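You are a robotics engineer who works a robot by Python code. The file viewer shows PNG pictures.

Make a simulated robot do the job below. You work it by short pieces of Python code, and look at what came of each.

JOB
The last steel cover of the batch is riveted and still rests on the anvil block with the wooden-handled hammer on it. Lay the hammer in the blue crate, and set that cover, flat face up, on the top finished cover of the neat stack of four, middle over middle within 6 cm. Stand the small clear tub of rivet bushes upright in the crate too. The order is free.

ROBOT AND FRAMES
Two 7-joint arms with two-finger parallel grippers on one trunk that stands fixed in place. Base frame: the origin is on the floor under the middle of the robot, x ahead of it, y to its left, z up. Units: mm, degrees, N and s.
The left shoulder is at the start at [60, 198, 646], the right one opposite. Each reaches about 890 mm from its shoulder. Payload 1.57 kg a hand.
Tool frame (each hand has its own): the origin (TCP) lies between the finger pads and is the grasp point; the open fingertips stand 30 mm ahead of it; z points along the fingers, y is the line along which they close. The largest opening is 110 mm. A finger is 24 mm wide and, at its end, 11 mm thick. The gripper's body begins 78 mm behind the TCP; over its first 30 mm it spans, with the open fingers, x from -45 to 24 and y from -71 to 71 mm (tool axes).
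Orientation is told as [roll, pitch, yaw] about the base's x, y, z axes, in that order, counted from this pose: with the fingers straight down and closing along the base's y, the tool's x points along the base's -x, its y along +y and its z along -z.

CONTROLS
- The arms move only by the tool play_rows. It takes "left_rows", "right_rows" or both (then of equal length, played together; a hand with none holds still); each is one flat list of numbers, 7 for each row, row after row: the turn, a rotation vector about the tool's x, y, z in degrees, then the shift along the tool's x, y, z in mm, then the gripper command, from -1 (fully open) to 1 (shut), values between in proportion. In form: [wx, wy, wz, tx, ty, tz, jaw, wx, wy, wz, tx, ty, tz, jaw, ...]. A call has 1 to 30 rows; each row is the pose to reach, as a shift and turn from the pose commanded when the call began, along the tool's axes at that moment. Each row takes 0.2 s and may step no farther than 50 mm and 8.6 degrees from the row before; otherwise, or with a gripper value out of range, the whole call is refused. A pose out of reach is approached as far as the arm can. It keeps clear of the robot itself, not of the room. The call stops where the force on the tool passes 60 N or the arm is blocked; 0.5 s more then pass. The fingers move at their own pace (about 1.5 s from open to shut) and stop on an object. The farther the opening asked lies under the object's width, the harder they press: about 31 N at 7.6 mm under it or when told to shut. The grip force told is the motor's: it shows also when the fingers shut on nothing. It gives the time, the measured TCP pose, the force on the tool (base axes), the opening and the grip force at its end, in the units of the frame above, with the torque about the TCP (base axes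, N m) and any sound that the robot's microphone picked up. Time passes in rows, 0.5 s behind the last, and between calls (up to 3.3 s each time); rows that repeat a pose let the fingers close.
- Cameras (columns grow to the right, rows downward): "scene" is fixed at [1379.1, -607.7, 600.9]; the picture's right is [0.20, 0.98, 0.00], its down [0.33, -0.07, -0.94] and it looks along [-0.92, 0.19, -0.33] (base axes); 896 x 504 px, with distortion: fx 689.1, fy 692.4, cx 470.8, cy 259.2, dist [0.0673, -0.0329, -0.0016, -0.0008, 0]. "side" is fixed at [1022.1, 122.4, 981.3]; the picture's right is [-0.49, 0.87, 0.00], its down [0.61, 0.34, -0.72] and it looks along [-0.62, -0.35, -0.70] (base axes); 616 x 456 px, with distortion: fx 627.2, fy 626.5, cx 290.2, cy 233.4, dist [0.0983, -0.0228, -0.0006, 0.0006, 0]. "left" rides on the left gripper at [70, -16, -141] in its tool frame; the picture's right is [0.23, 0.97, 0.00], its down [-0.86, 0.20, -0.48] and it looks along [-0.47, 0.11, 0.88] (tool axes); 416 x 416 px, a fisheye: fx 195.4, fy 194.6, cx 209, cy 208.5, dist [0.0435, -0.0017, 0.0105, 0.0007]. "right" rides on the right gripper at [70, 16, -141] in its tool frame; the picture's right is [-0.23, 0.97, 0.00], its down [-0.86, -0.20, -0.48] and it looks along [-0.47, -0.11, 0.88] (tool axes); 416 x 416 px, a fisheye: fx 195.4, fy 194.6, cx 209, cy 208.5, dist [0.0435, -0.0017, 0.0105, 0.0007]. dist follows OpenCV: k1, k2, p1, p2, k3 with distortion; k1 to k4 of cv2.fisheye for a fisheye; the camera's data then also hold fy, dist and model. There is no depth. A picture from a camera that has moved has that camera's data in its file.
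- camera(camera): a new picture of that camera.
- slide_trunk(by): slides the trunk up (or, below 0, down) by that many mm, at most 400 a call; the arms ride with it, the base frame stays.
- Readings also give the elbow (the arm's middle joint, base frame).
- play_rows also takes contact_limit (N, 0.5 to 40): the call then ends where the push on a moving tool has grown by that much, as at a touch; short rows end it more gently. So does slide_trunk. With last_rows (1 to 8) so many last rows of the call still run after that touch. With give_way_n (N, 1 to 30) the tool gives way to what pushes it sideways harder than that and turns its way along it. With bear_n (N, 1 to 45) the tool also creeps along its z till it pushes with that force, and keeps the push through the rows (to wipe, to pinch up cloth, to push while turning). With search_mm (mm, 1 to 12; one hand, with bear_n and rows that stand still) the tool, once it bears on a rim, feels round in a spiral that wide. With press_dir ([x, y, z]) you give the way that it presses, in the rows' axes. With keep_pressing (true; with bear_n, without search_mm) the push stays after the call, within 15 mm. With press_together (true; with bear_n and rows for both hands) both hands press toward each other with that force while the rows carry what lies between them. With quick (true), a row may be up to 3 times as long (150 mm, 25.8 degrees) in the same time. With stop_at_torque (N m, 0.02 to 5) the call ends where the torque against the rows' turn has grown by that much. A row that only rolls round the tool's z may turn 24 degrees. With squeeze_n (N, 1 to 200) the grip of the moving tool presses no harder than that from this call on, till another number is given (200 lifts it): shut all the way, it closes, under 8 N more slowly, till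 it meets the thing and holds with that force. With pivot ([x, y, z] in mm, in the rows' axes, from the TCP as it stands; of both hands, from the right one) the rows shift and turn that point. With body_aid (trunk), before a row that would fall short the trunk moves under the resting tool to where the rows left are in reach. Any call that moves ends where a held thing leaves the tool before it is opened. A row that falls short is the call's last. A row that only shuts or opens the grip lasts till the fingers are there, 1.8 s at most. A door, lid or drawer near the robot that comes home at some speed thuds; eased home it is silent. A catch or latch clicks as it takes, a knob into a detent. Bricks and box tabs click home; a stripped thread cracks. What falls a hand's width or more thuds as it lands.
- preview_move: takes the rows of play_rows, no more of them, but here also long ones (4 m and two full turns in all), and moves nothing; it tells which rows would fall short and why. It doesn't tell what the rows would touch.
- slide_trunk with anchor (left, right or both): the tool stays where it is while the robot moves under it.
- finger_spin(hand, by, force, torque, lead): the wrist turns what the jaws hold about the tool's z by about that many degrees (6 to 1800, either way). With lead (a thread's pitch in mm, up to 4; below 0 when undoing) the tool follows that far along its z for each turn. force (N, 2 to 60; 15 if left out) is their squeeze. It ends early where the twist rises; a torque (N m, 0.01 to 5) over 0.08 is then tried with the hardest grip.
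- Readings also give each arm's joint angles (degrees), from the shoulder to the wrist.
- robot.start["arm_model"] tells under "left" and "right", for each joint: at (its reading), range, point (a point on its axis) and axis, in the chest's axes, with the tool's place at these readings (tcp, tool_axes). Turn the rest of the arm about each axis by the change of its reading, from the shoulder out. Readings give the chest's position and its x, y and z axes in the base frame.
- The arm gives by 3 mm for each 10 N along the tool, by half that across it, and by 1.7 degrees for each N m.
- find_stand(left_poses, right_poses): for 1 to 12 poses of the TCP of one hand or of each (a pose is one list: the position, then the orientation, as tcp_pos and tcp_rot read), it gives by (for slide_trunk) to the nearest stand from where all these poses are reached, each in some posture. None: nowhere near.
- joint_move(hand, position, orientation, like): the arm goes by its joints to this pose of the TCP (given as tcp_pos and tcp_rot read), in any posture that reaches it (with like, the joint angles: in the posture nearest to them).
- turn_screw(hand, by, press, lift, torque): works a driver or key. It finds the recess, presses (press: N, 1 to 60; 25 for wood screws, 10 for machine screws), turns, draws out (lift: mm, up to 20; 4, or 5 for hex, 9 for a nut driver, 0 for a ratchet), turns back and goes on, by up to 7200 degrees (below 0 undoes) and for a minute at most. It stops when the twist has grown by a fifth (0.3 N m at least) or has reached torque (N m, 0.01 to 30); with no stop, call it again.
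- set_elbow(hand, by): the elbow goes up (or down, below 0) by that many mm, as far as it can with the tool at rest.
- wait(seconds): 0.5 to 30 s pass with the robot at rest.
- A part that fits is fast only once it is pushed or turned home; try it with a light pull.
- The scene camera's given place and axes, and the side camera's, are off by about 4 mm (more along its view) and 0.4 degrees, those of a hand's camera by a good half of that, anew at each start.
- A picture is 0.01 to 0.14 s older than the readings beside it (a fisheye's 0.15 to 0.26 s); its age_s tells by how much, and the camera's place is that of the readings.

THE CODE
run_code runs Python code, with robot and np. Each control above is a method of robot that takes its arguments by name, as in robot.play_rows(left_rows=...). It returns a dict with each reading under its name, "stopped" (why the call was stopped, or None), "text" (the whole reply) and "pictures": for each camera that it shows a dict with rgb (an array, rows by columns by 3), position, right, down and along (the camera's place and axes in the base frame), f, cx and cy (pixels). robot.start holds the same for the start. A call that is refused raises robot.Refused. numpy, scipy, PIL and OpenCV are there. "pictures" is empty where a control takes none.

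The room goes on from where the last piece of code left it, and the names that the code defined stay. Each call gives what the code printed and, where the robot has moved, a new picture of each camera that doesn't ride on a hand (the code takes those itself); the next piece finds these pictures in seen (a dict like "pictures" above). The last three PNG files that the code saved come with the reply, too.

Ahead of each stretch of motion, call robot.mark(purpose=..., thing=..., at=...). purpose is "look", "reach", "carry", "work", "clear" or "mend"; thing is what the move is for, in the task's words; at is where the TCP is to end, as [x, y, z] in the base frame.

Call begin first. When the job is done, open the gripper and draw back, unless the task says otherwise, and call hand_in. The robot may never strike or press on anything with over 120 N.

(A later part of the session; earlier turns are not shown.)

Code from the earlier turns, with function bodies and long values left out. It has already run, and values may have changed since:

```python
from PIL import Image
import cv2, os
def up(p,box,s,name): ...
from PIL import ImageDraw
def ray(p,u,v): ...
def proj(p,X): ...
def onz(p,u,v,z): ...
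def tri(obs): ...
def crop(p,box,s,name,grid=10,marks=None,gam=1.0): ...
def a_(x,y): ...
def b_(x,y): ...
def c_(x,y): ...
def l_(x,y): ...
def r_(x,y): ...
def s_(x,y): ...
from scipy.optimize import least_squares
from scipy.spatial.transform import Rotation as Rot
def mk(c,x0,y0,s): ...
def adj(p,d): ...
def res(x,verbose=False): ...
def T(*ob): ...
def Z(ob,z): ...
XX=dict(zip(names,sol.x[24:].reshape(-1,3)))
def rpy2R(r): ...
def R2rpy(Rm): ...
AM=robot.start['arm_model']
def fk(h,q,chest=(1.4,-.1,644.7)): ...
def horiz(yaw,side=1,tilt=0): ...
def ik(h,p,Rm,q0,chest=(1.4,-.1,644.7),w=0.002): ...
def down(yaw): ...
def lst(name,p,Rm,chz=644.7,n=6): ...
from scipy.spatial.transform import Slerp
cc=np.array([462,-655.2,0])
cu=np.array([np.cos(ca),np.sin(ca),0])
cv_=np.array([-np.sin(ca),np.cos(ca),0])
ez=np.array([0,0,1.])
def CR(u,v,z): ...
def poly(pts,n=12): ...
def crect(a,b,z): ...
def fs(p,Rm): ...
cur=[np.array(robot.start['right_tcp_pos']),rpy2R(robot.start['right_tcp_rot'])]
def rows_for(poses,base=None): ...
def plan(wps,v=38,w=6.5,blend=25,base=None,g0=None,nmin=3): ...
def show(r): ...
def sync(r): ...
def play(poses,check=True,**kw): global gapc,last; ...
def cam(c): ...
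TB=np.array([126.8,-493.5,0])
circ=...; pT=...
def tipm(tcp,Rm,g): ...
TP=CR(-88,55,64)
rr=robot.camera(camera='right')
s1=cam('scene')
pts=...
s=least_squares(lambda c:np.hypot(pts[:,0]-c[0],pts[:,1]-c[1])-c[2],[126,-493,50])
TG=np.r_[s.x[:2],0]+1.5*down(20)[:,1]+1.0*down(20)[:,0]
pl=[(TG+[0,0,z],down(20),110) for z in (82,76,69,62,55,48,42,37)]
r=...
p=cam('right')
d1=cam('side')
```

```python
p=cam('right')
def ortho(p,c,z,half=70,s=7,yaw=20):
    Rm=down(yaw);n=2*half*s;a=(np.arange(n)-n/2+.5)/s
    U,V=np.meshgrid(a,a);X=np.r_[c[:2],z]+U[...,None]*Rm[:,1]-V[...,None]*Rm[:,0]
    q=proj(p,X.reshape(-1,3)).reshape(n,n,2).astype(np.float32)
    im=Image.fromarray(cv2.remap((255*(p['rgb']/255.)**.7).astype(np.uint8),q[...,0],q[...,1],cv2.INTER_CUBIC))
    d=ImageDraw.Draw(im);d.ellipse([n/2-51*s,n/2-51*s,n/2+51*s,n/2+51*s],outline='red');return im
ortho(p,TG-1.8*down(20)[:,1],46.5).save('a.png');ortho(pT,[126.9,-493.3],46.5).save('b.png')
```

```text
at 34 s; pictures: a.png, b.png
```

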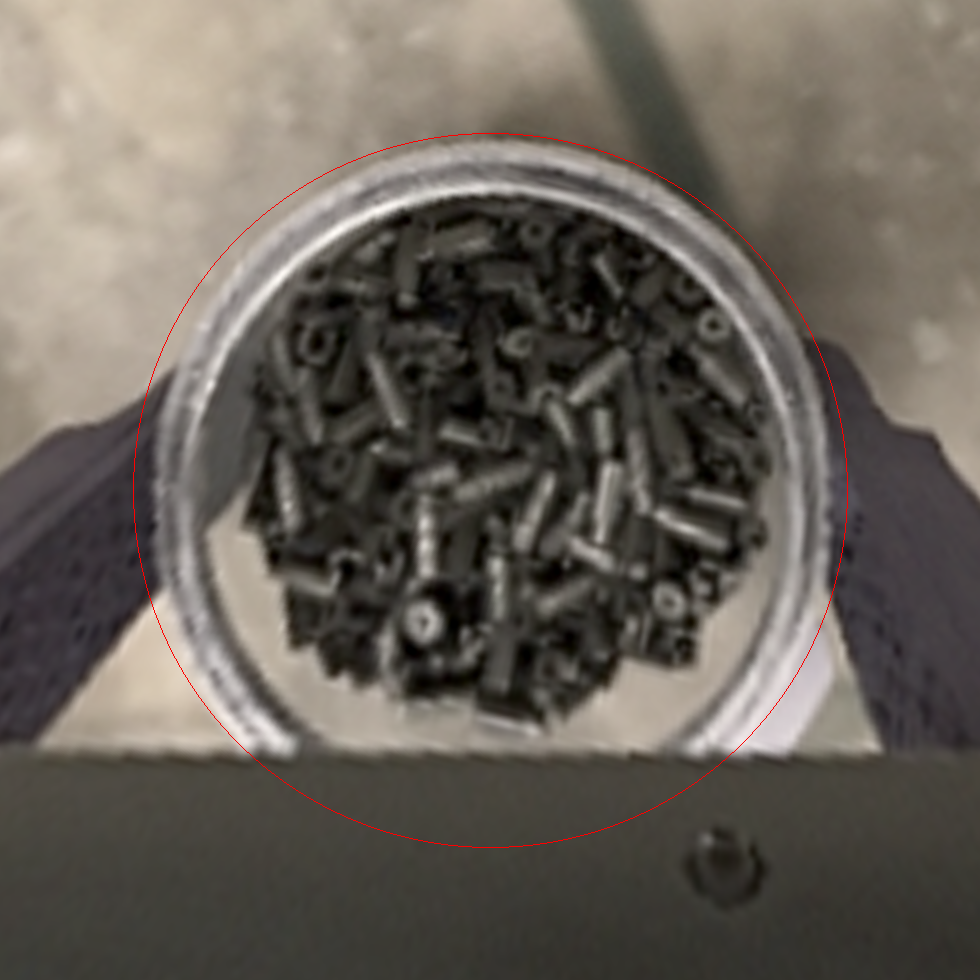

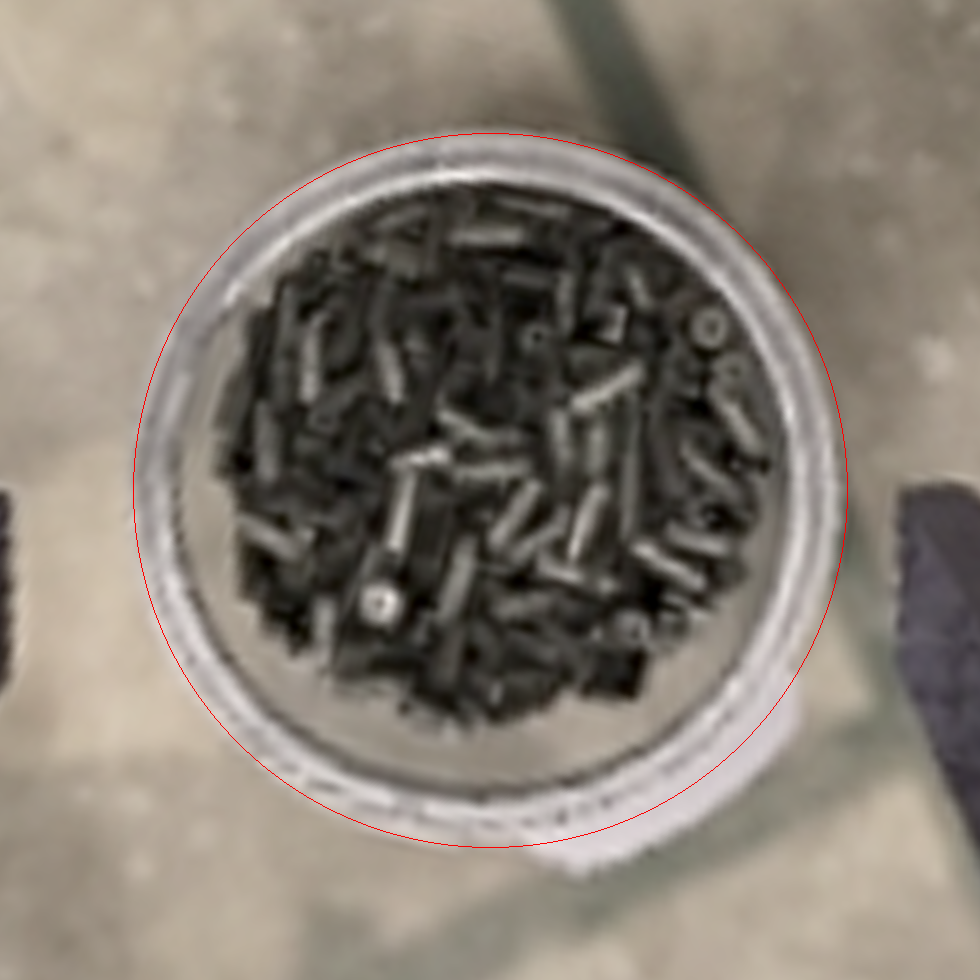

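```python
robot.mark(purpose='carry',thing='small clear tub of rivet bushes',at=[float(v) for v in CR(-88,55,52)])
pG=p
r=play([(TG+[0,0,z],down(20),91) for z in (39,42,46,49,49,49)])
p=cam('right')
a=np.concatenate([pG['rgb'][120:260,120:290],p['rgb'][120:260,120:290]],1);Image.fromarray(a).resize((a.shape[1]*4,a.shape[0]*4),Image.BICUBIC).save('a.png')
d1=cam('side');crop(d1,(200,150,300,230),8,'b.png')
```

```text
6 rows; aim [ 127.3 -494.8   49. ] [ 0.  0. 20.]
stopped None t 35.2
  left_tcp_pos [454.7, -86.3, 346.9]
  right_tcp_pos [127.1, -494.0, 50.3]
  right_tcp_rot [-0.4, -0.2, 19.8]
  right_contact_force [-0.5, 0.9, -10.0]
  right_mean force [-0.14, -0.25, -9.23]
  right_torque [0.01, -0.02, 0.0]
  right_finger_gap 94.3
  right_finger_force 13.3
  right_joint angles [71.1, 50.0, -9.2, 116.8, -21.2, -6.9, -74.3]
  right_elbow [137.9, -489.1, 629.9]
  right joints allow a turn about the tool's z of [360.0, -200.0]
  trunk travel left (down, up) [-4.0, 586.0]
  chest position [1.3, -1.0, 555.2]
at 35 s; pictures: scene, side, a.png, b.png
```

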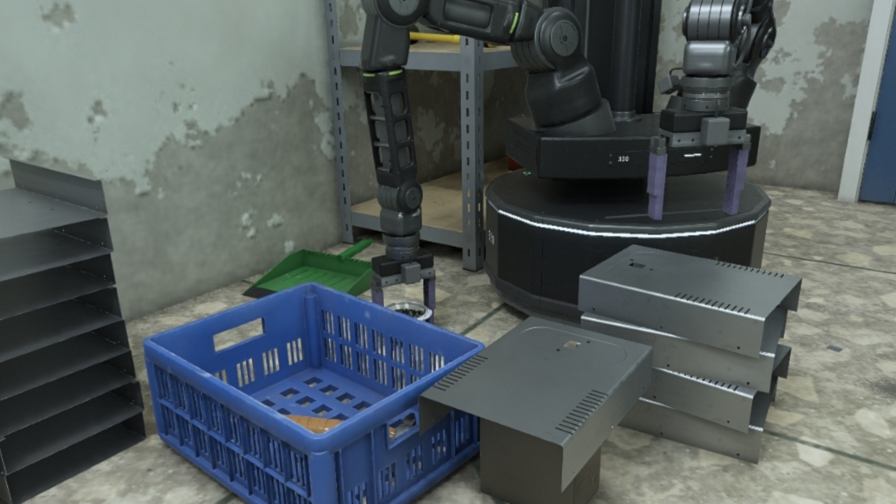

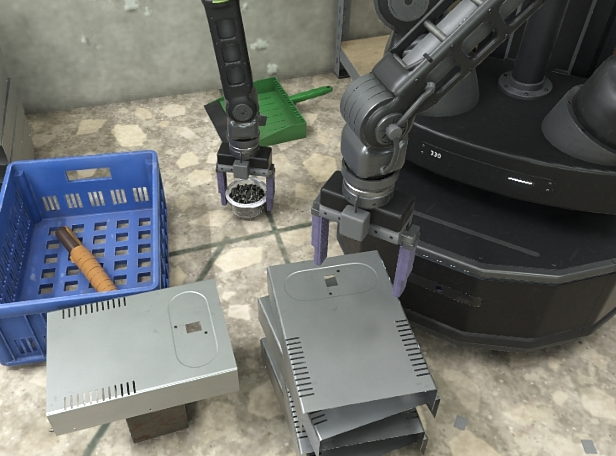

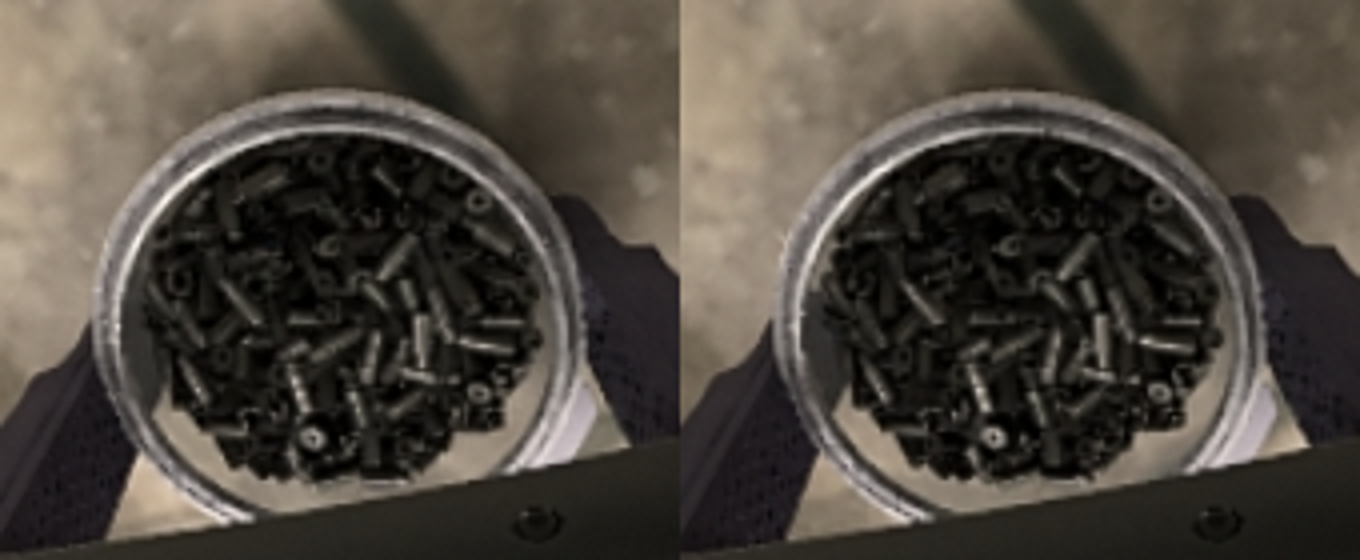

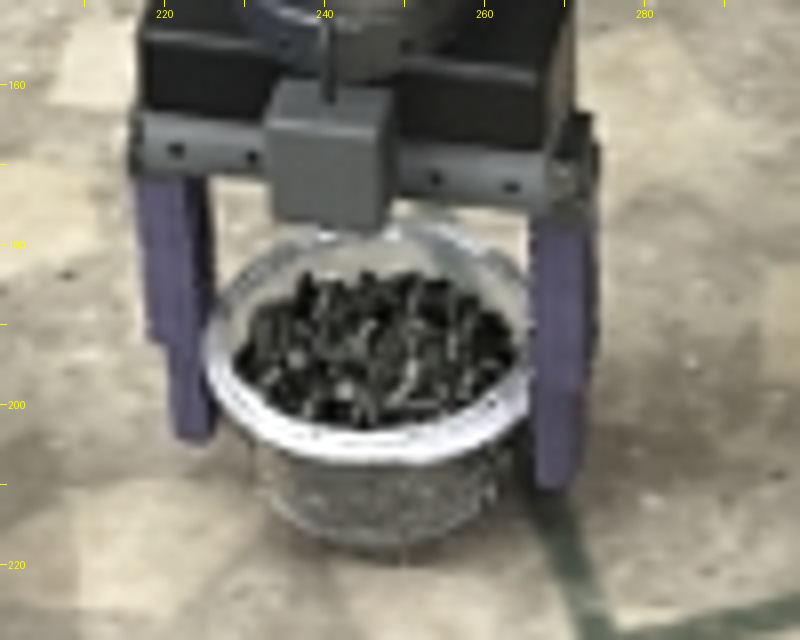

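```python
TP=CR(-92,56,0)
gapc=87.8
pl=plan([(TG+[6,-5,110],down(20),87.8),(TG+[70,-55,238],down(12),87.8),(TP+[0,0,242],down(-10),87.8),(TP+[0,0,64],down(-10),87.8)],v=24,blend=20)
pl=[(TG+[0,0,51],down(20),87.8)]+pl
print(len(pl),[ (np.round([(q[0]-cc)@cu,(q[0]-cc)@cv_,q[0][2]]).tolist()) for q in pl])
p=cam('right');dd=np.abs(p['rgb'][170:230,180:240].astype(float)-pG['rgb'][170:230,180:240]).mean()
sft=cv2.phaseCorrelate(p['rgb'][160:235,165:250].mean(2),pG['rgb'][160:235,165:250].mean(2));print(dd,sft)
assert np.hypot(*sft[0])<1.2 and len(pl)<=30
r=play(pl)
p=cam('right');crop(p,(0,0,416,300),3,'a.png')
```

```text
28 [[-160.0, 335.0, 51.0], [-160.0, 334.0, 58.0], [-160.0, 331.0, 77.0], [-159.0, 327.0, 100.0], [-157.0, 319.0, 121.0], [-154.0, 307.0, 142.0], [-151.0, 295.0, 162.0], [-148.0, 283.0, 182.0], [-146.0, 270.0, 202.0], [-142.0, 257.0, 220.0], [-139.0, 241.0, 233.0], [-133.0, 221.0, 238.0], [-128.0, 198.0, 239.0], [-122.0, 175.0, 240.0], [-116.0, 152.0, 240.0], [-110.0, 129.0, 240.0], [-105.0, 106.0, 241.0], [-99.0, 84.0, 241.0], [-95.0, 66.0, 236.0], [-92.0, 58.0, 221.0], [-92.0, 56.0, 199.0], [-92.0, 56.0, 176.0], [-92.0, 56.0, 152.0], [-92.0, 56.0, 128.0], [-92.0, 56.0, 104.0], [-92.0, 56.0, 83.0], [-92.0, 56.0, 70.0], [-92.0, 56.0, 64.0]]
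6.200925925925926 ((-0.26847614637621575, 0.45966333014953165), 0.9839894256656472)
28 rows; aim [ 355.2 -669.2   64. ] [  0.   0. -10.]
stopped None t 41.2
  left_tcp_pos [454.8, -86.3, 346.8]
  right_tcp_pos [356.3, -668.9, 65.4]
  right_tcp_rot [-0.3, -0.2, -9.9]
  right_contact_force [-0.3, 0.0, -9.8]
  right_torque [0.0, -0.02, 0.02]
  right_finger_gap 93.5
  right_finger_force 19.1
  right_joint angles [58.4, 68.3, -4.6, 54.4, -9.0, 39.8, -43.6]
  right_elbow [213.2, -468.1, 542.6]
  right joints allow a turn about the tool's z of [240.0, -140.0]
  trunk travel left (down, up) [-4.0, 586.0]
  chest position [2.6, -1.6, 553.6]
at 41 s; pictures: scene, side, a.png
```

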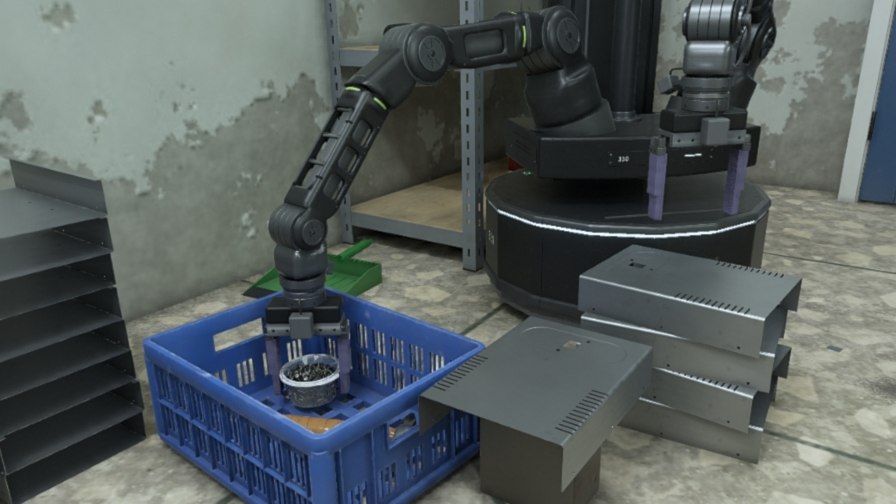

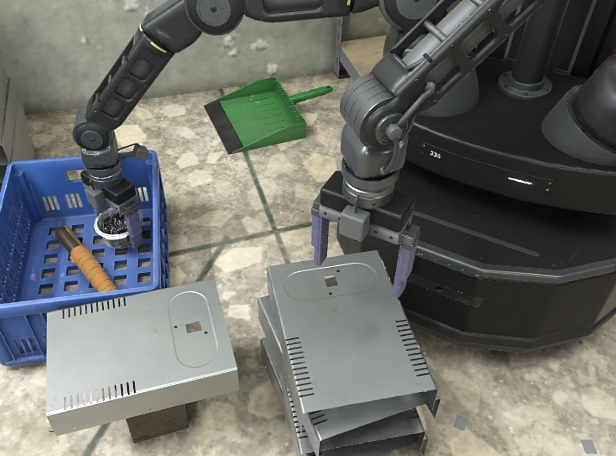

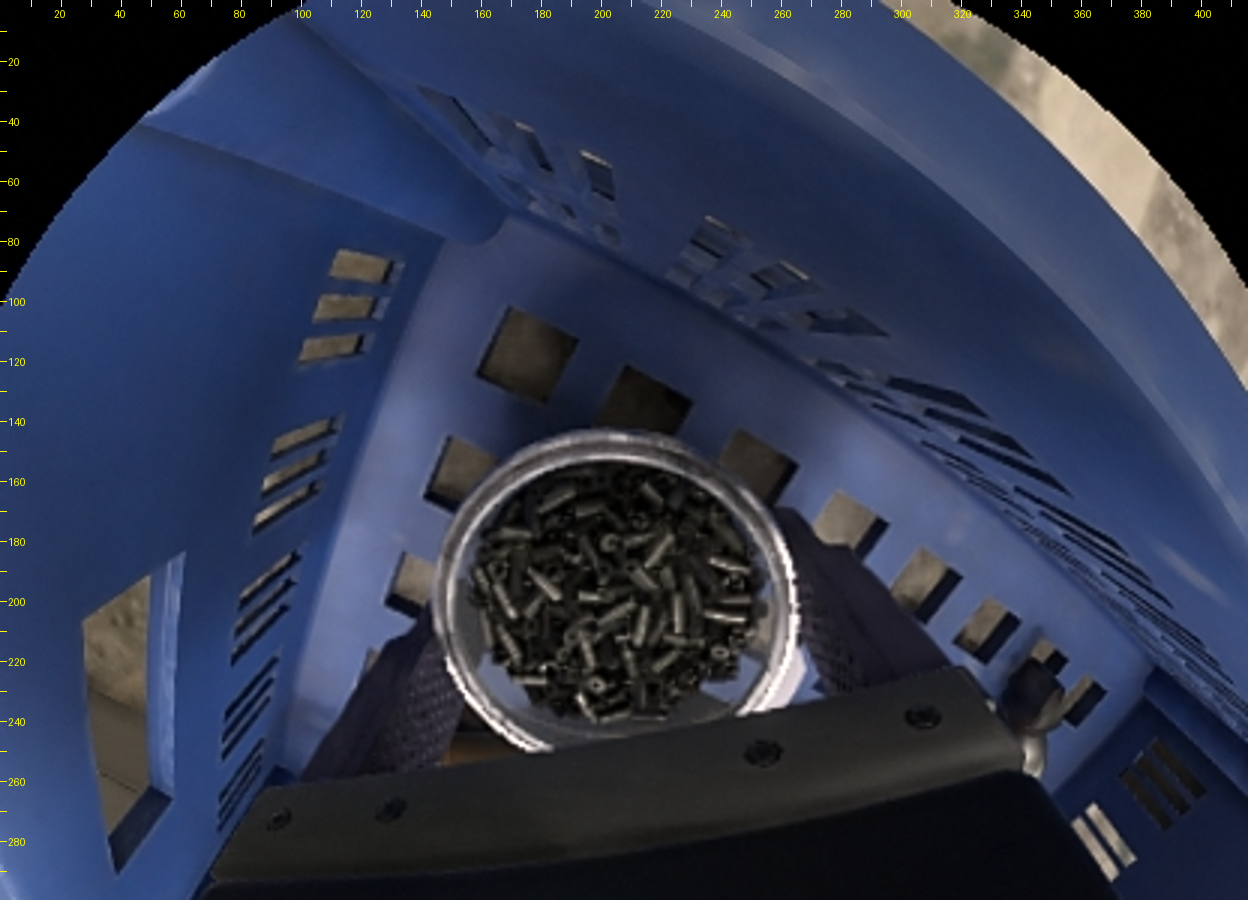

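```python
r=play([(TP+[0,0,z],down(-10),87.8) for z in (60,56.5,54,52,50,48,46,44.5)],contact_limit=6)
```

```text
8 rows; aim [ 355.2 -669.2   44.5] [  0.   0. -10.]
stopped stopped in row 8 (right hand): the force on the tool changed by as much as was asked; the commanded pose now lies on the row's line, as far along as the tool got t 43.4
  left_tcp_pos [454.8, -86.4, 346.7]
  right_tcp_pos [357.0, -668.9, 51.7]
  right_tcp_rot [-0.3, -0.2, -9.9]
  right_contact_force [0.6, -0.3, -7.7]
  right_torque [-0.06, -0.02, 0.03]
  right_finger_gap 93.5
  right_finger_force 18.7
  right_joint angles [58.9, 71.3, -4.5, 50.9, -9.0, 40.3, -43.9]
  right_elbow [211.9, -466.5, 525.8]
  right joints allow a turn about the tool's z of [240.0, -140.0]
  trunk travel left (down, up) [-3.0, 587.0]
  chest position [2.5, -1.5, 553.6]
  stopped in row 8 (right hand) the force on the tool changed by as much as was asked; the commanded pose now lies on the row's line, as far along as the tool got
at 43 s; pictures: scene, side
```

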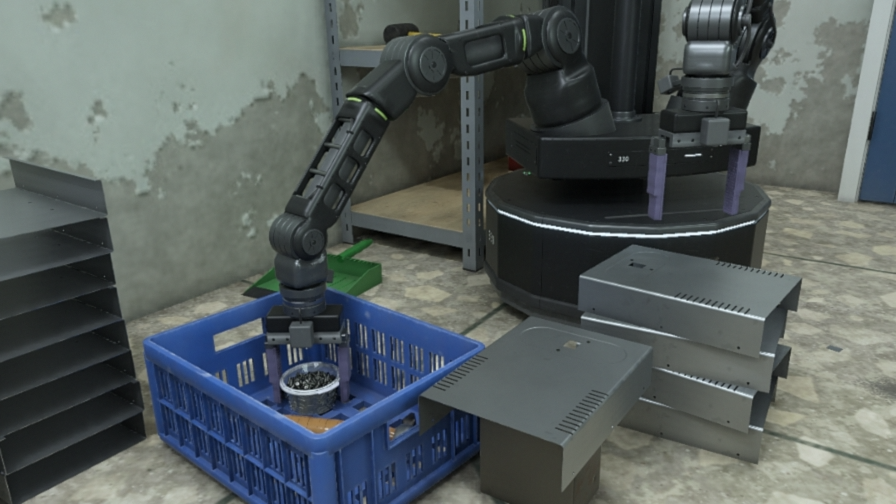

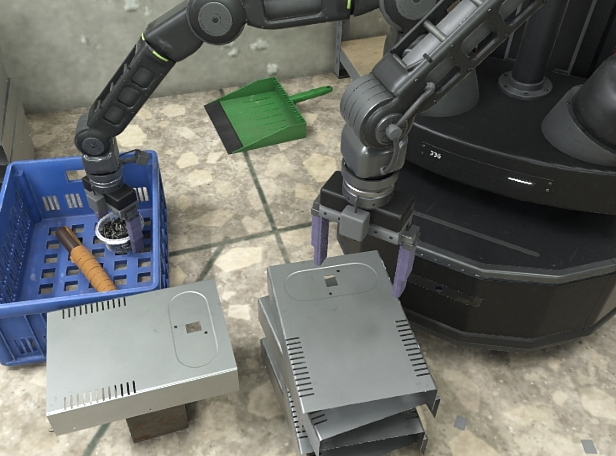

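```python
rg=np.array(AM['right']['range'])
def best(p,Rm,chz,qs):
    out=[]
    for q1 in (50,60,70,80,90,100,110):
        qq=np.array(qs,float);qq[0]=q1
        def f(q):
            t,Rq,_,_=fk('right',q,(1.4,-.1,chz))
            return np.r_[(t-p),np.degrees(Rot.from_matrix(Rq@Rm.T).as_rotvec())*3,q[0]-q1]
        s=least_squares(f,qq,max_nfev=40)
        if np.linalg.norm(s.fun)<.5: out.append((np.minimum(s.x-rg[:,0],rg[:,1]-s.x).min().round(),s.x.round(),fk('right',s.x,(1.4,-.1,chz))[2][3].round()))
    return out
CG=np.array([518.5,-332.5,182.]);RG=horiz(-13)
for chz in (620,680):
    for nm,p,Rm in [('pre',CG-95*RG[:,2],RG),('grasp',CG,RG),('lift',CG+[0,0,120],RG),('place',np.array([410,-188,286.]),horiz(61))]:
        print(chz,nm)
        for o in best(p,Rm,chz,[80,95,25,95,-90,-70,-110]):
            if o[0]>0: print('   ',*o)
```

```text
620 pre
    2.0 [  90.  100.   20.  102.  -76.  -79. -136.] [  73. -446.  435.]
    11.0 [ 100.  105.   26.  102.  -84.  -70. -138.] [  26. -431.  420.]
    8.0 [ 110.  110.   31.  102.  -93.  -60. -138.] [ -17. -405.  403.]
620 grasp
    8.0 [  80.  101.   29.   92.  -67.  -73. -133.] [ 129. -438.  436.]
    11.0 [  90.  107.   36.   92.  -77.  -63. -136.] [  82. -425.  410.]
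    3.0 [ 100.  115.   44.   92.  -88.  -51. -138.] [  39. -396.  383.]
620 lift
    5.0 [  80.   83.   32.  117.  -55.  -76. -142.] [ 133. -483.  524.]
    14.0 [  90.   90.   39.  117.  -61.  -67. -148.] [  83. -477.  488.]
    18.0 [ 100.   99.   45.  117.  -67.  -55. -154.] [  34. -454.  448.]
    8.0 [ 110.  110.   51.  117.  -72.  -43. -161.] [  -9. -411.  407.]
620 place
    3.0 [  50.   68.   -3.  104. -112.  -78.  -93.] [ 252. -442.  618.]
    11.0 [  60.   69.    7.  104. -121.  -70.  -89.] [ 214. -466.  607.]
    18.0 [  70.   71.   18.  104. -131.  -63.  -83.] [ 174. -485.  590.]
    21.0 [  80.   75.   28.  104. -143.  -56.  -75.] [ 130. -495.  566.]
    4.0 [  90.   81.   39.  104. -160.  -51.  -63.] [  83. -494.  533.]
680 pre
    3.0 [  90.  110.   20.   86.  -81.  -78. -129.] [  73. -412.  457.]
    4.0 [ 100.  114.   27.   86.  -91.  -68. -130.] [  30. -396.  444.]
680 grasp
    2.0 [  70.  107.   20.   76.  -63.  -79. -122.] [ 170. -402.  475.]
    6.0 [  80.  112.   30.   76.  -75.  -70. -126.] [ 126. -400.  455.]
680 lift
    6.0 [  80.   92.   30.  106.  -61.  -75. -138.] [ 131. -464.  539.]
    16.0 [  90.   99.   37.  106.  -69.  -65. -143.] [  82. -455.  508.]
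    11.0 [ 100.  107.   43.  106.  -77.  -53. -147.] [  35. -429.  475.]
    2.0 [ 110.  116.   49.  106.  -85.  -41. -150.] [  -4. -386.  443.]
680 place
    1.0 [  50.   79.   -5.   92. -112.  -80.  -93.] [ 257. -430.  620.]
    9.0 [  60.   79.    6.   92. -122.  -72.  -89.] [ 218. -455.  610.]
    16.0 [  70.   81.   17.   92. -134.  -65.  -82.] [ 176. -472.  594.]
    15.0 [  80.   85.   27.   92. -149.  -59.  -74.] [ 131. -479.  571.]
at 43 s; pictures: none, as the robot has not moved
```

```python
robot.mark(purpose='clear',thing='small clear tub of rivet bushes',at=[357.,-669.,122.])
r=play([(cur[0]+[0,0,-1.2],cur[1],110)])
assert r['right_finger_gap']>107
r=robot.slide_trunk(by=70);show(r);sync(r);last=r
p=cam('right');crop(p,(0,0,416,300),3,'a.png')
s1=cam('scene');crop(s1,(240,310,400,440),6,'b.png')
```

```text
1 rows; aim [ 357.  -668.9   50.5] [-0.3 -0.2 -9.9]
stopped None t 44.1
  left_tcp_pos [454.7, -86.3, 346.6]
  right_tcp_pos [356.1, -669.2, 49.1]
  right_tcp_rot [-0.3, -0.1, -9.9]
  right_contact_force [0.1, -0.4, 0.0]
  right_torque [-0.01, 0.0, 0.04]
  right_finger_gap 109.6
  right_finger_force 0.0
  right_joint angles [58.9, 71.7, -4.5, 50.5, -8.9, 40.4, -43.9]
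  right_elbow [215.2, -465.5, 526.9]
  right joints allow a turn about the tool's z of [240.0, -140.0]
  trunk travel left (down, up) [-3.0, 587.0]
  chest position [2.4, -1.2, 553.7]
stopped None t 45.5
  left_tcp_pos [453.8, -87.2, 415.2]
  right_tcp_pos [355.2, -669.0, 119.8]
  right_tcp_rot [-0.2, -0.1, -9.9]
  right_contact_force [-0.4, -0.4, 0.7]
  right_torque [0.0, -0.01, -0.01]
  right_finger_gap 109.6
  right_finger_force 0.0
  right_joint angles [59.1, 71.8, -4.1, 50.2, -9.4, 40.6, -43.7]
  right_elbow [211.8, -467.9, 593.9]
  trunk travel left (down, up) [-73.0, 517.0]
  chest position [1.5, -0.9, 625.2]
at 46 s; pictures: scene, side, a.png, b.png
```

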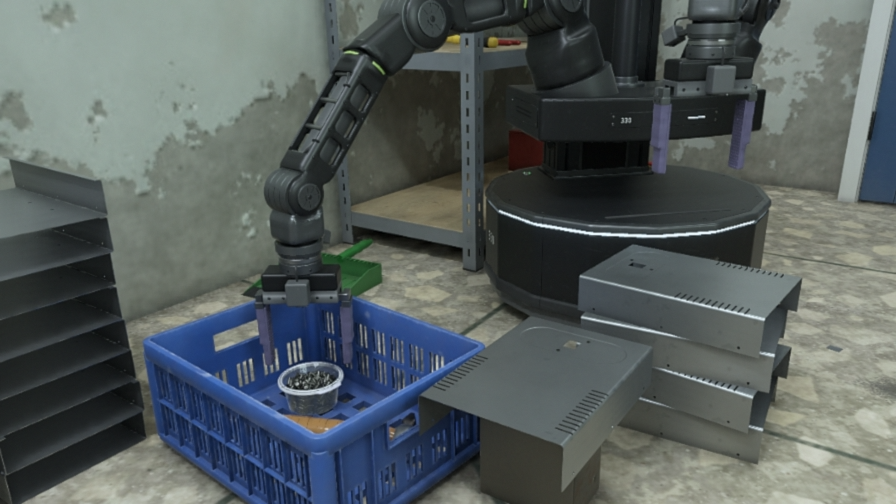

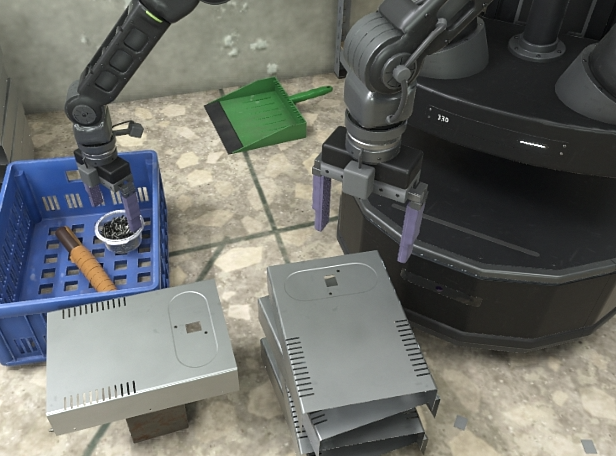

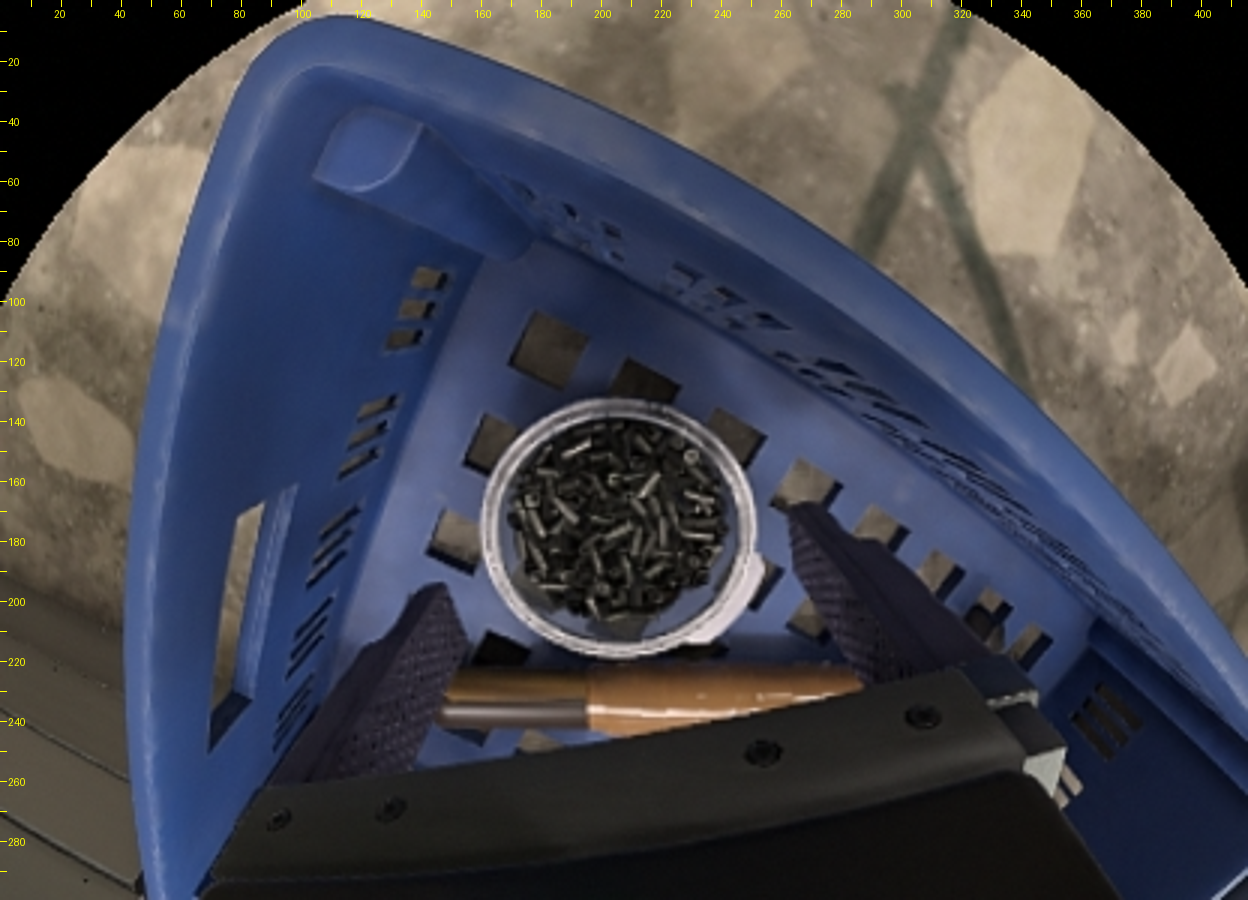

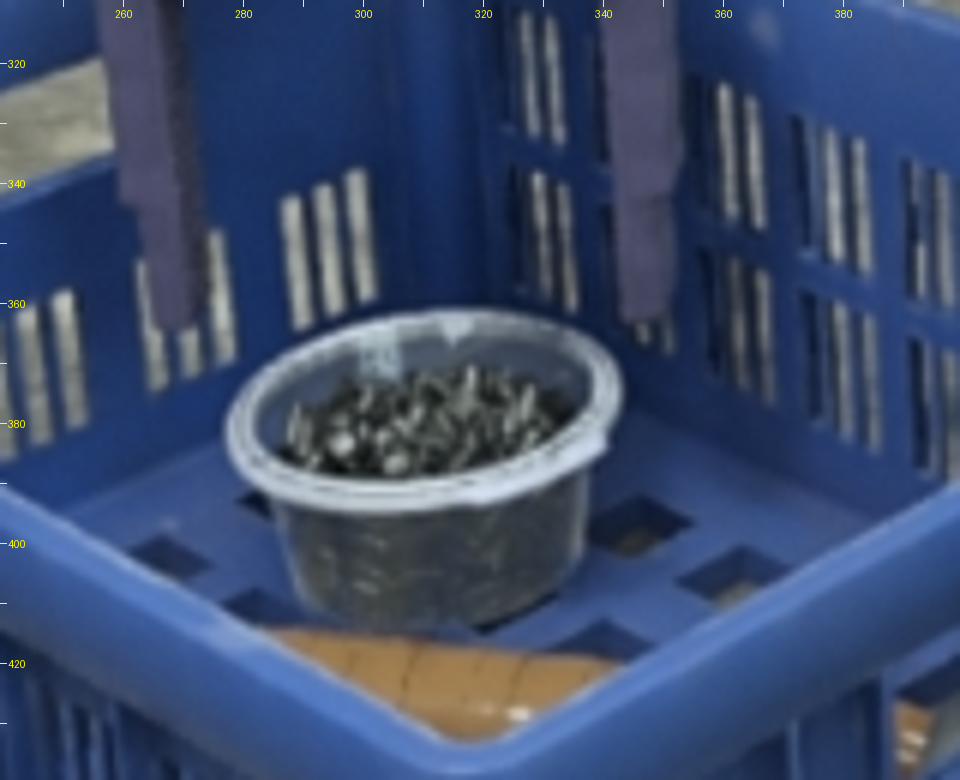

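```python
Dd=np.array([466.5,-339.,182.])
def cpose(psi,a,lat=19,dz=0,tilt=0):
    Rm=horiz(psi);return Dd+Rm[:,2]*(a-30)-Rm[:,0]*lat+[0,0,dz],horiz(psi,1,tilt)
CH=(1.5,-.9,625.2)
qc=np.array(last['right_joint angles'])
def boxpts(x,y,z,st=6):
    g=np.meshgrid(*[np.linspace(a,b,max(2,int((b-a)/st)+1)) for a,b in(x,y,z)]);return np.stack([t.ravel() for t in g],1)
def hand_pts(g):
    h=g/2
    return {'fing':np.vstack([boxpts((-12,12),(h,h+11),(-5,30),4),boxpts((-12,12),(-h-11,-h),(-5,30),4),boxpts((-12,12),(h,h+17),(-90,-5),4),boxpts((-12,12),(-h-17,-h),(-90,-5),4)]),
     'body':np.vstack([boxpts((-24,24),(-58,58),(-135,-78)),boxpts((-46,-20),(-20,20),(-125,-80)),boxpts((-38,38),(-38,38),(-190,-135),10),boxpts((50,100),(-5,40),(-185,-130),10)]),
     'wrist':boxpts((-45,45),(-45,45),(-285,-190),12)}
def sdbox(X,c,ang,h):
    a=np.radians(ang);Rm=np.array([[np.cos(a),np.sin(a),0],[-np.sin(a),np.cos(a),0],[0,0,1]]);q=np.abs((X-np.array(c))@Rm.T)-h
    return (np.linalg.norm(np.maximum(q,0),axis=1)+np.minimum(q.max(1),0)).min()
def clear(p,Rm,g):
    X=np.vstack(list(hand_pts(g).values()))@Rm.T+p
    o={}
    o['stack']=min(sdbox(X,[475,-93,114],41,[135,93.5,114]),sdbox(X,[475,-93,85],50,[135,93.5,86]))
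    o['crate']=min([sdbox(X,CR(0,s*143,85),38.8,[200,8,85]) for s in(1,-1)]+[sdbox(X,CR(s*193,0,85),38.8,[8,150,85]) for s in(1,-1)])
    o['top']=sdbox(X,[628,-368.6,182],-45,[135,93.5,.6]);o['fl']=sdbox(X,[561.9,-434.6,154],-45,[135,.6,28.5])
    o['anvil']=sdbox(X,[625.4,-369,90],-45,[46,66,91])
    o['base']=np.hypot(np.maximum(np.hypot(X[:,0],X[:,1])-302,0),np.maximum(X[:,2]-252,0)).min()
    return {k:int(round(v)) for k,v in o.items()}
def trace(pl,q):
    for p_,Rm,g_ in pl:
        q,e=ik('right',p_,Rm,q,CH,w=.02)
        print(np.round(p_),np.round(p_-243*Rm[:,2]),q.round(),round(e,1),clear(p_,Rm,g_))
    return q
W3=cpose(17,-50,dz=12,tilt=8);W4=cpose(6,-12)
Rmid=Slerp([0,1],Rot.from_matrix([down(-5),W3[1]]))(.6).as_matrix()
wps=[(cur[0]+[0,4,118],down(-5),80),([372,-455,255],Rmid,45),(W3[0],W3[1],34),(W4[0],W4[1],34)]
pl=plan(wps,v=44,w=7.6,blend=20)
ins=[(*cpose(6-19*t,-12+93*t),34) for t in np.linspace(0,1,7)[1:]]
print(len(pl));trace(pl+ins,qc)
print(robot.preview_move(right_rows=rows_for(pl+ins[1::2]))['text'])
```

```text
24
[ 355. -668.  137.] [ 355. -668.  380.] [ 59.  69.  -4.  54. -10.  40. -44.] 0.0 {'stack': 354, 'crate': 23, 'top': 248, 'fl': 247, 'anvil': 273, 'base': 365}
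[ 355. -667.  172.] [ 355. -667.  415.] [ 58.  62.  -4.  60. -10.  40. -45.] 0.0 {'stack': 357, 'crate': 25, 'top': 251, 'fl': 251, 'anvil': 277, 'base': 369}
[ 355. -665.  213.] [ 355. -665.  456.] [ 57.  55.  -4.  67. -11.  41. -46.] 0.0 {'stack': 360, 'crate': 32, 'top': 258, 'fl': 257, 'anvil': 283, 'base': 377}
[ 356. -655.  237.] [ 347. -648.  480.] [ 57.  49.  -3.  76. -12.  36. -48.] 0.0 {'stack': 353, 'crate': 43, 'top': 257, 'fl': 257, 'anvil': 282, 'base': 372}
[ 358. -635.  240.] [ 330. -616.  481.] [ 57.  44.  -2.  87. -14.  26. -51.] 0.0 {'stack': 335, 'crate': 37, 'top': 245, 'fl': 245, 'anvil': 271, 'base': 351}
[ 359. -615.  242.] [ 312. -585.  478.] [ 59.  40.   0.  96. -16.  15. -55.] 0.0 {'stack': 314, 'crate': 34, 'top': 233, 'fl': 232, 'anvil': 258, 'base': 331}
[ 361. -595.  244.] [ 293. -556.  474.] [ 61.  38.   2. 104. -18.   5. -58.] 0.0 {'stack': 294, 'crate': 32, 'top': 220, 'fl': 220, 'anvil': 246, 'base': 312}
[ 362. -575.  245.] [ 274. -529.  467.] [ 64.  37.   5. 111. -22.  -5. -61.] 0.0 {'stack': 275, 'crate': 32, 'top': 207, 'fl': 207, 'anvil': 233, 'base': 289}
[ 364. -555.  247.] [ 256. -505.  459.] [ 66.  36.   6. 117. -26. -14. -64.] 0.0 {'stack': 259, 'crate': 35, 'top': 194, 'fl': 194, 'anvil': 221, 'base': 266}
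[ 366. -534.  248.] [ 238. -483.  449.] [ 67.  37.   6. 121. -30. -23. -67.] 0.0 {'stack': 244, 'crate': 39, 'top': 181, 'fl': 180, 'anvil': 209, 'base': 245}
[ 367. -514.  250.] [ 220. -464.  437.] [ 69.  38.   6. 125. -34. -32. -70.] 0.0 {'stack': 231, 'crate': 45, 'top': 167, 'fl': 167, 'anvil': 198, 'base': 224}
[ 369. -494.  252.] [ 204. -447.  424.] [ 70.  40.   5. 127. -39. -41. -75.] 0.0 {'stack': 219, 'crate': 53, 'top': 153, 'fl': 153, 'anvil': 188, 'base': 201}
[ 370. -474.  253.] [ 190. -433.  411.] [ 71.  42.   5. 129. -43. -48. -79.] 0.0 {'stack': 203, 'crate': 62, 'top': 140, 'fl': 139, 'anvil': 178, 'base': 181}
[ 372. -455.  253.] [ 177. -422.  394.] [ 72.  46.   4. 129. -49. -55. -84.] 0.0 {'stack': 185, 'crate': 70, 'top': 126, 'fl': 125, 'anvil': 169, 'base': 157}
[ 374. -438.  246.] [ 167. -415.  370.] [ 73.  51.   3. 127. -54. -60. -89.] 0.0 {'stack': 170, 'crate': 74, 'top': 112, 'fl': 111, 'anvil': 161, 'base': 131}
[ 376. -422.  237.] [ 158. -412.  345.] [ 74.  56.   2. 124. -60. -65. -93.] 0.0 {'stack': 155, 'crate': 78, 'top': 98, 'fl': 98, 'anvil': 152, 'base': 107}
[ 377. -406.  228.] [ 152. -410.  320.] [ 74.  61.   0. 120. -66. -69. -96.] 0.0 {'stack': 139, 'crate': 84, 'top': 86, 'fl': 85, 'anvil': 145, 'base': 86}
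[ 379. -390.  219.] [ 149. -409.  295.] [  74.   65.   -1.  116.  -72.  -72. -100.] 0.0 {'stack': 124, 'crate': 91, 'top': 74, 'fl': 74, 'anvil': 141, 'base': 74}
[ 381. -374.  211.] [ 148. -410.  271.] [  73.   70.   -1.  111.  -77.  -75. -103.] 0.0 {'stack': 108, 'crate': 100, 'top': 65, 'fl': 65, 'anvil': 136, 'base': 77}
[ 383. -358.  202.] [ 150. -412.  247.] [  72.   74.   -2.  106.  -82.  -77. -106.] 0.0 {'stack': 91, 'crate': 102, 'top': 60, 'fl': 59, 'anvil': 134, 'base': 85}
[ 389. -344.  194.] [ 157. -406.  224.] [  72.   78.   -2.  102.  -84.  -80. -109.] 0.0 {'stack': 73, 'crate': 100, 'top': 49, 'fl': 48, 'anvil': 130, 'base': 85}
[ 406. -333.  187.] [ 168. -379.  202.] [  74.   83.    2.   99.  -82.  -81. -113.] 0.0 {'stack': 63, 'crate': 108, 'top': 33, 'fl': 29, 'anvil': 118, 'base': 60}
[ 418. -327.  184.] [ 177. -358.  188.] [  76.   87.    6.   97.  -82.  -81. -115.] 0.0 {'stack': 57, 'crate': 107, 'top': 24, 'fl': 18, 'anvil': 109, 'base': 42}
[ 423. -324.  182.] [ 181. -350.  182.] [  77.   89.    8.   96.  -81.  -81. -116.] 0.0 {'stack': 54, 'crate': 105, 'top': 22, 'fl': 14, 'anvil': 105, 'base': 36}
[ 439. -321.  182.] [ 196. -333.  182.] [  76.   91.   10.   96.  -78.  -80. -119.] 0.0 {'stack': 52, 'crate': 97, 'top': 17, 'fl': 7, 'anvil': 92, 'base': 26}
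[ 456. -320.  182.] [ 213. -319.  182.] [  76.   92.   13.   96.  -74.  -80. -121.] 0.0 {'stack': 51, 'crate': 89, 'top': 16, 'fl': 7, 'anvil': 79, 'base': 20}
[ 472. -320.  182.] [ 230. -305.  182.] [  75.   94.   15.   95.  -71.  -79. -124.] 0.0 {'stack': 41, 'crate': 81, 'top': 16, 'fl': 7, 'anvil': 66, 'base': 19}
[ 489. -322.  182.] [ 247. -294.  182.] [  75.   96.   18.   94.  -67.  -79. -126.] 0.0 {'stack': 25, 'crate': 75, 'top': 16, 'fl': 7, 'anvil': 53, 'base': 21}
[ 505. -326.  182.] [ 265. -285.  182.] [  74.   97.   21.   93.  -64.  -79. -128.] 0.0 {'stack': 15, 'crate': 69, 'top': 16, 'fl': 7, 'anvil': 38, 'base': 27}
[ 520. -332.  182.] [ 284. -277.  182.] [  73.   99.   23.   91.  -61.  -79. -129.] 0.0 {'stack': 13, 'crate': 65, 'top': 16, 'fl': 7, 'anvil': 23, 'base': 36}
every row is in reach
at 46 s; pictures: scene, side
```

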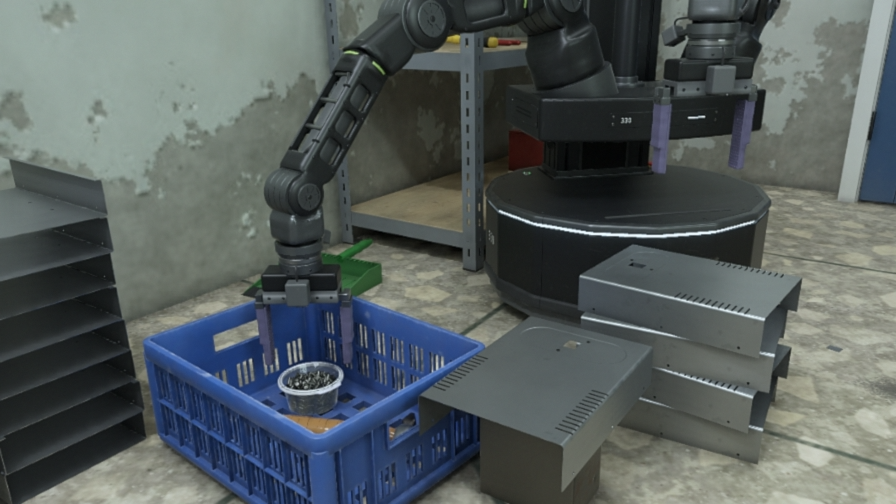

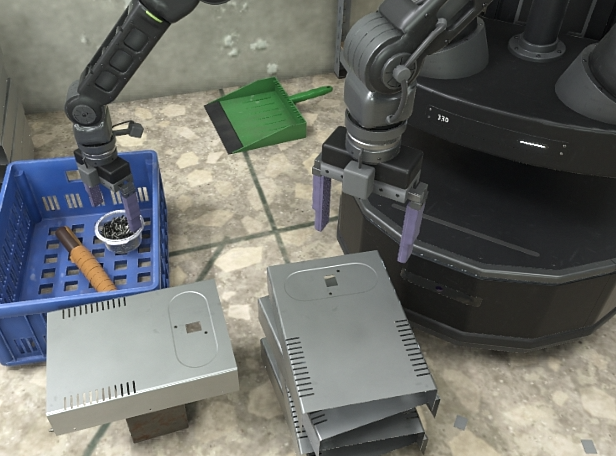

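```python
W4=cpose(8,-20,dz=-1)
wps=[(cur[0]+[0,4,118],down(-5),80),([372,-455,255],Rmid,45),(W3[0],W3[1],34),(W4[0],W4[1],34)]
pl=plan(wps,v=44,w=7.6,blend=20)
CG,RG=cpose(-13,81)
full=[(np.array(a,float),b,c) for a,b,c in wps]+[(*cpose(0,30),34),(CG,RG,34),(CG+[0,0,125],RG,0),(np.array([440,-270,307.]),horiz(25),0),(np.array([410,-188,307.]),horiz(61),0),(np.array([410,-188,284.]),horiz(61),0),(np.array([410,-188,284.])-130*horiz(61)[:,2],horiz(61),0)]
t=robot.preview_move(right_rows=rows_for(full))['text'];print(t)
assert 'every row' in t
robot.mark(purpose='reach',thing='last steel cover',at=[float(v) for v in CG])
r=play(pl)
p=cam('right');crop(p,(0,0,416,416),3,'a.png',marks=[poly([XX['cA'],XX['cD'],XX['cC']]),poly([XX['cD'],XX['cD']-57*ez])])
```

```text
every row is in reach
24 rows; aim [ 414.3 -327.1  181. ] [-90.   0.  98.]
stopped None t 50.8
  left_tcp_pos [454.6, -87.0, 416.6]
  right_tcp_pos [414.7, -327.0, 181.5]
  right_tcp_rot [-90.1, 0.3, 98.0]
  right_contact_force [0.6, 0.6, 0.6]
  right_torque [-0.03, -0.01, -0.01]
  right_finger_gap 35.1
  right_finger_force 0.1
  right_joint angles [90.5, 91.3, 18.3, 95.5, -96.5, -68.5, -114.6]
  right_elbow [68.3, -471.0, 482.4]
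  right joints allow a turn about the tool's z of [280.0, -60.0]
  trunk travel left (down, up) [-73.0, 517.0]
  chest position [1.2, -0.6, 625.6]
at 51 s; pictures: scene, side, a.png
```

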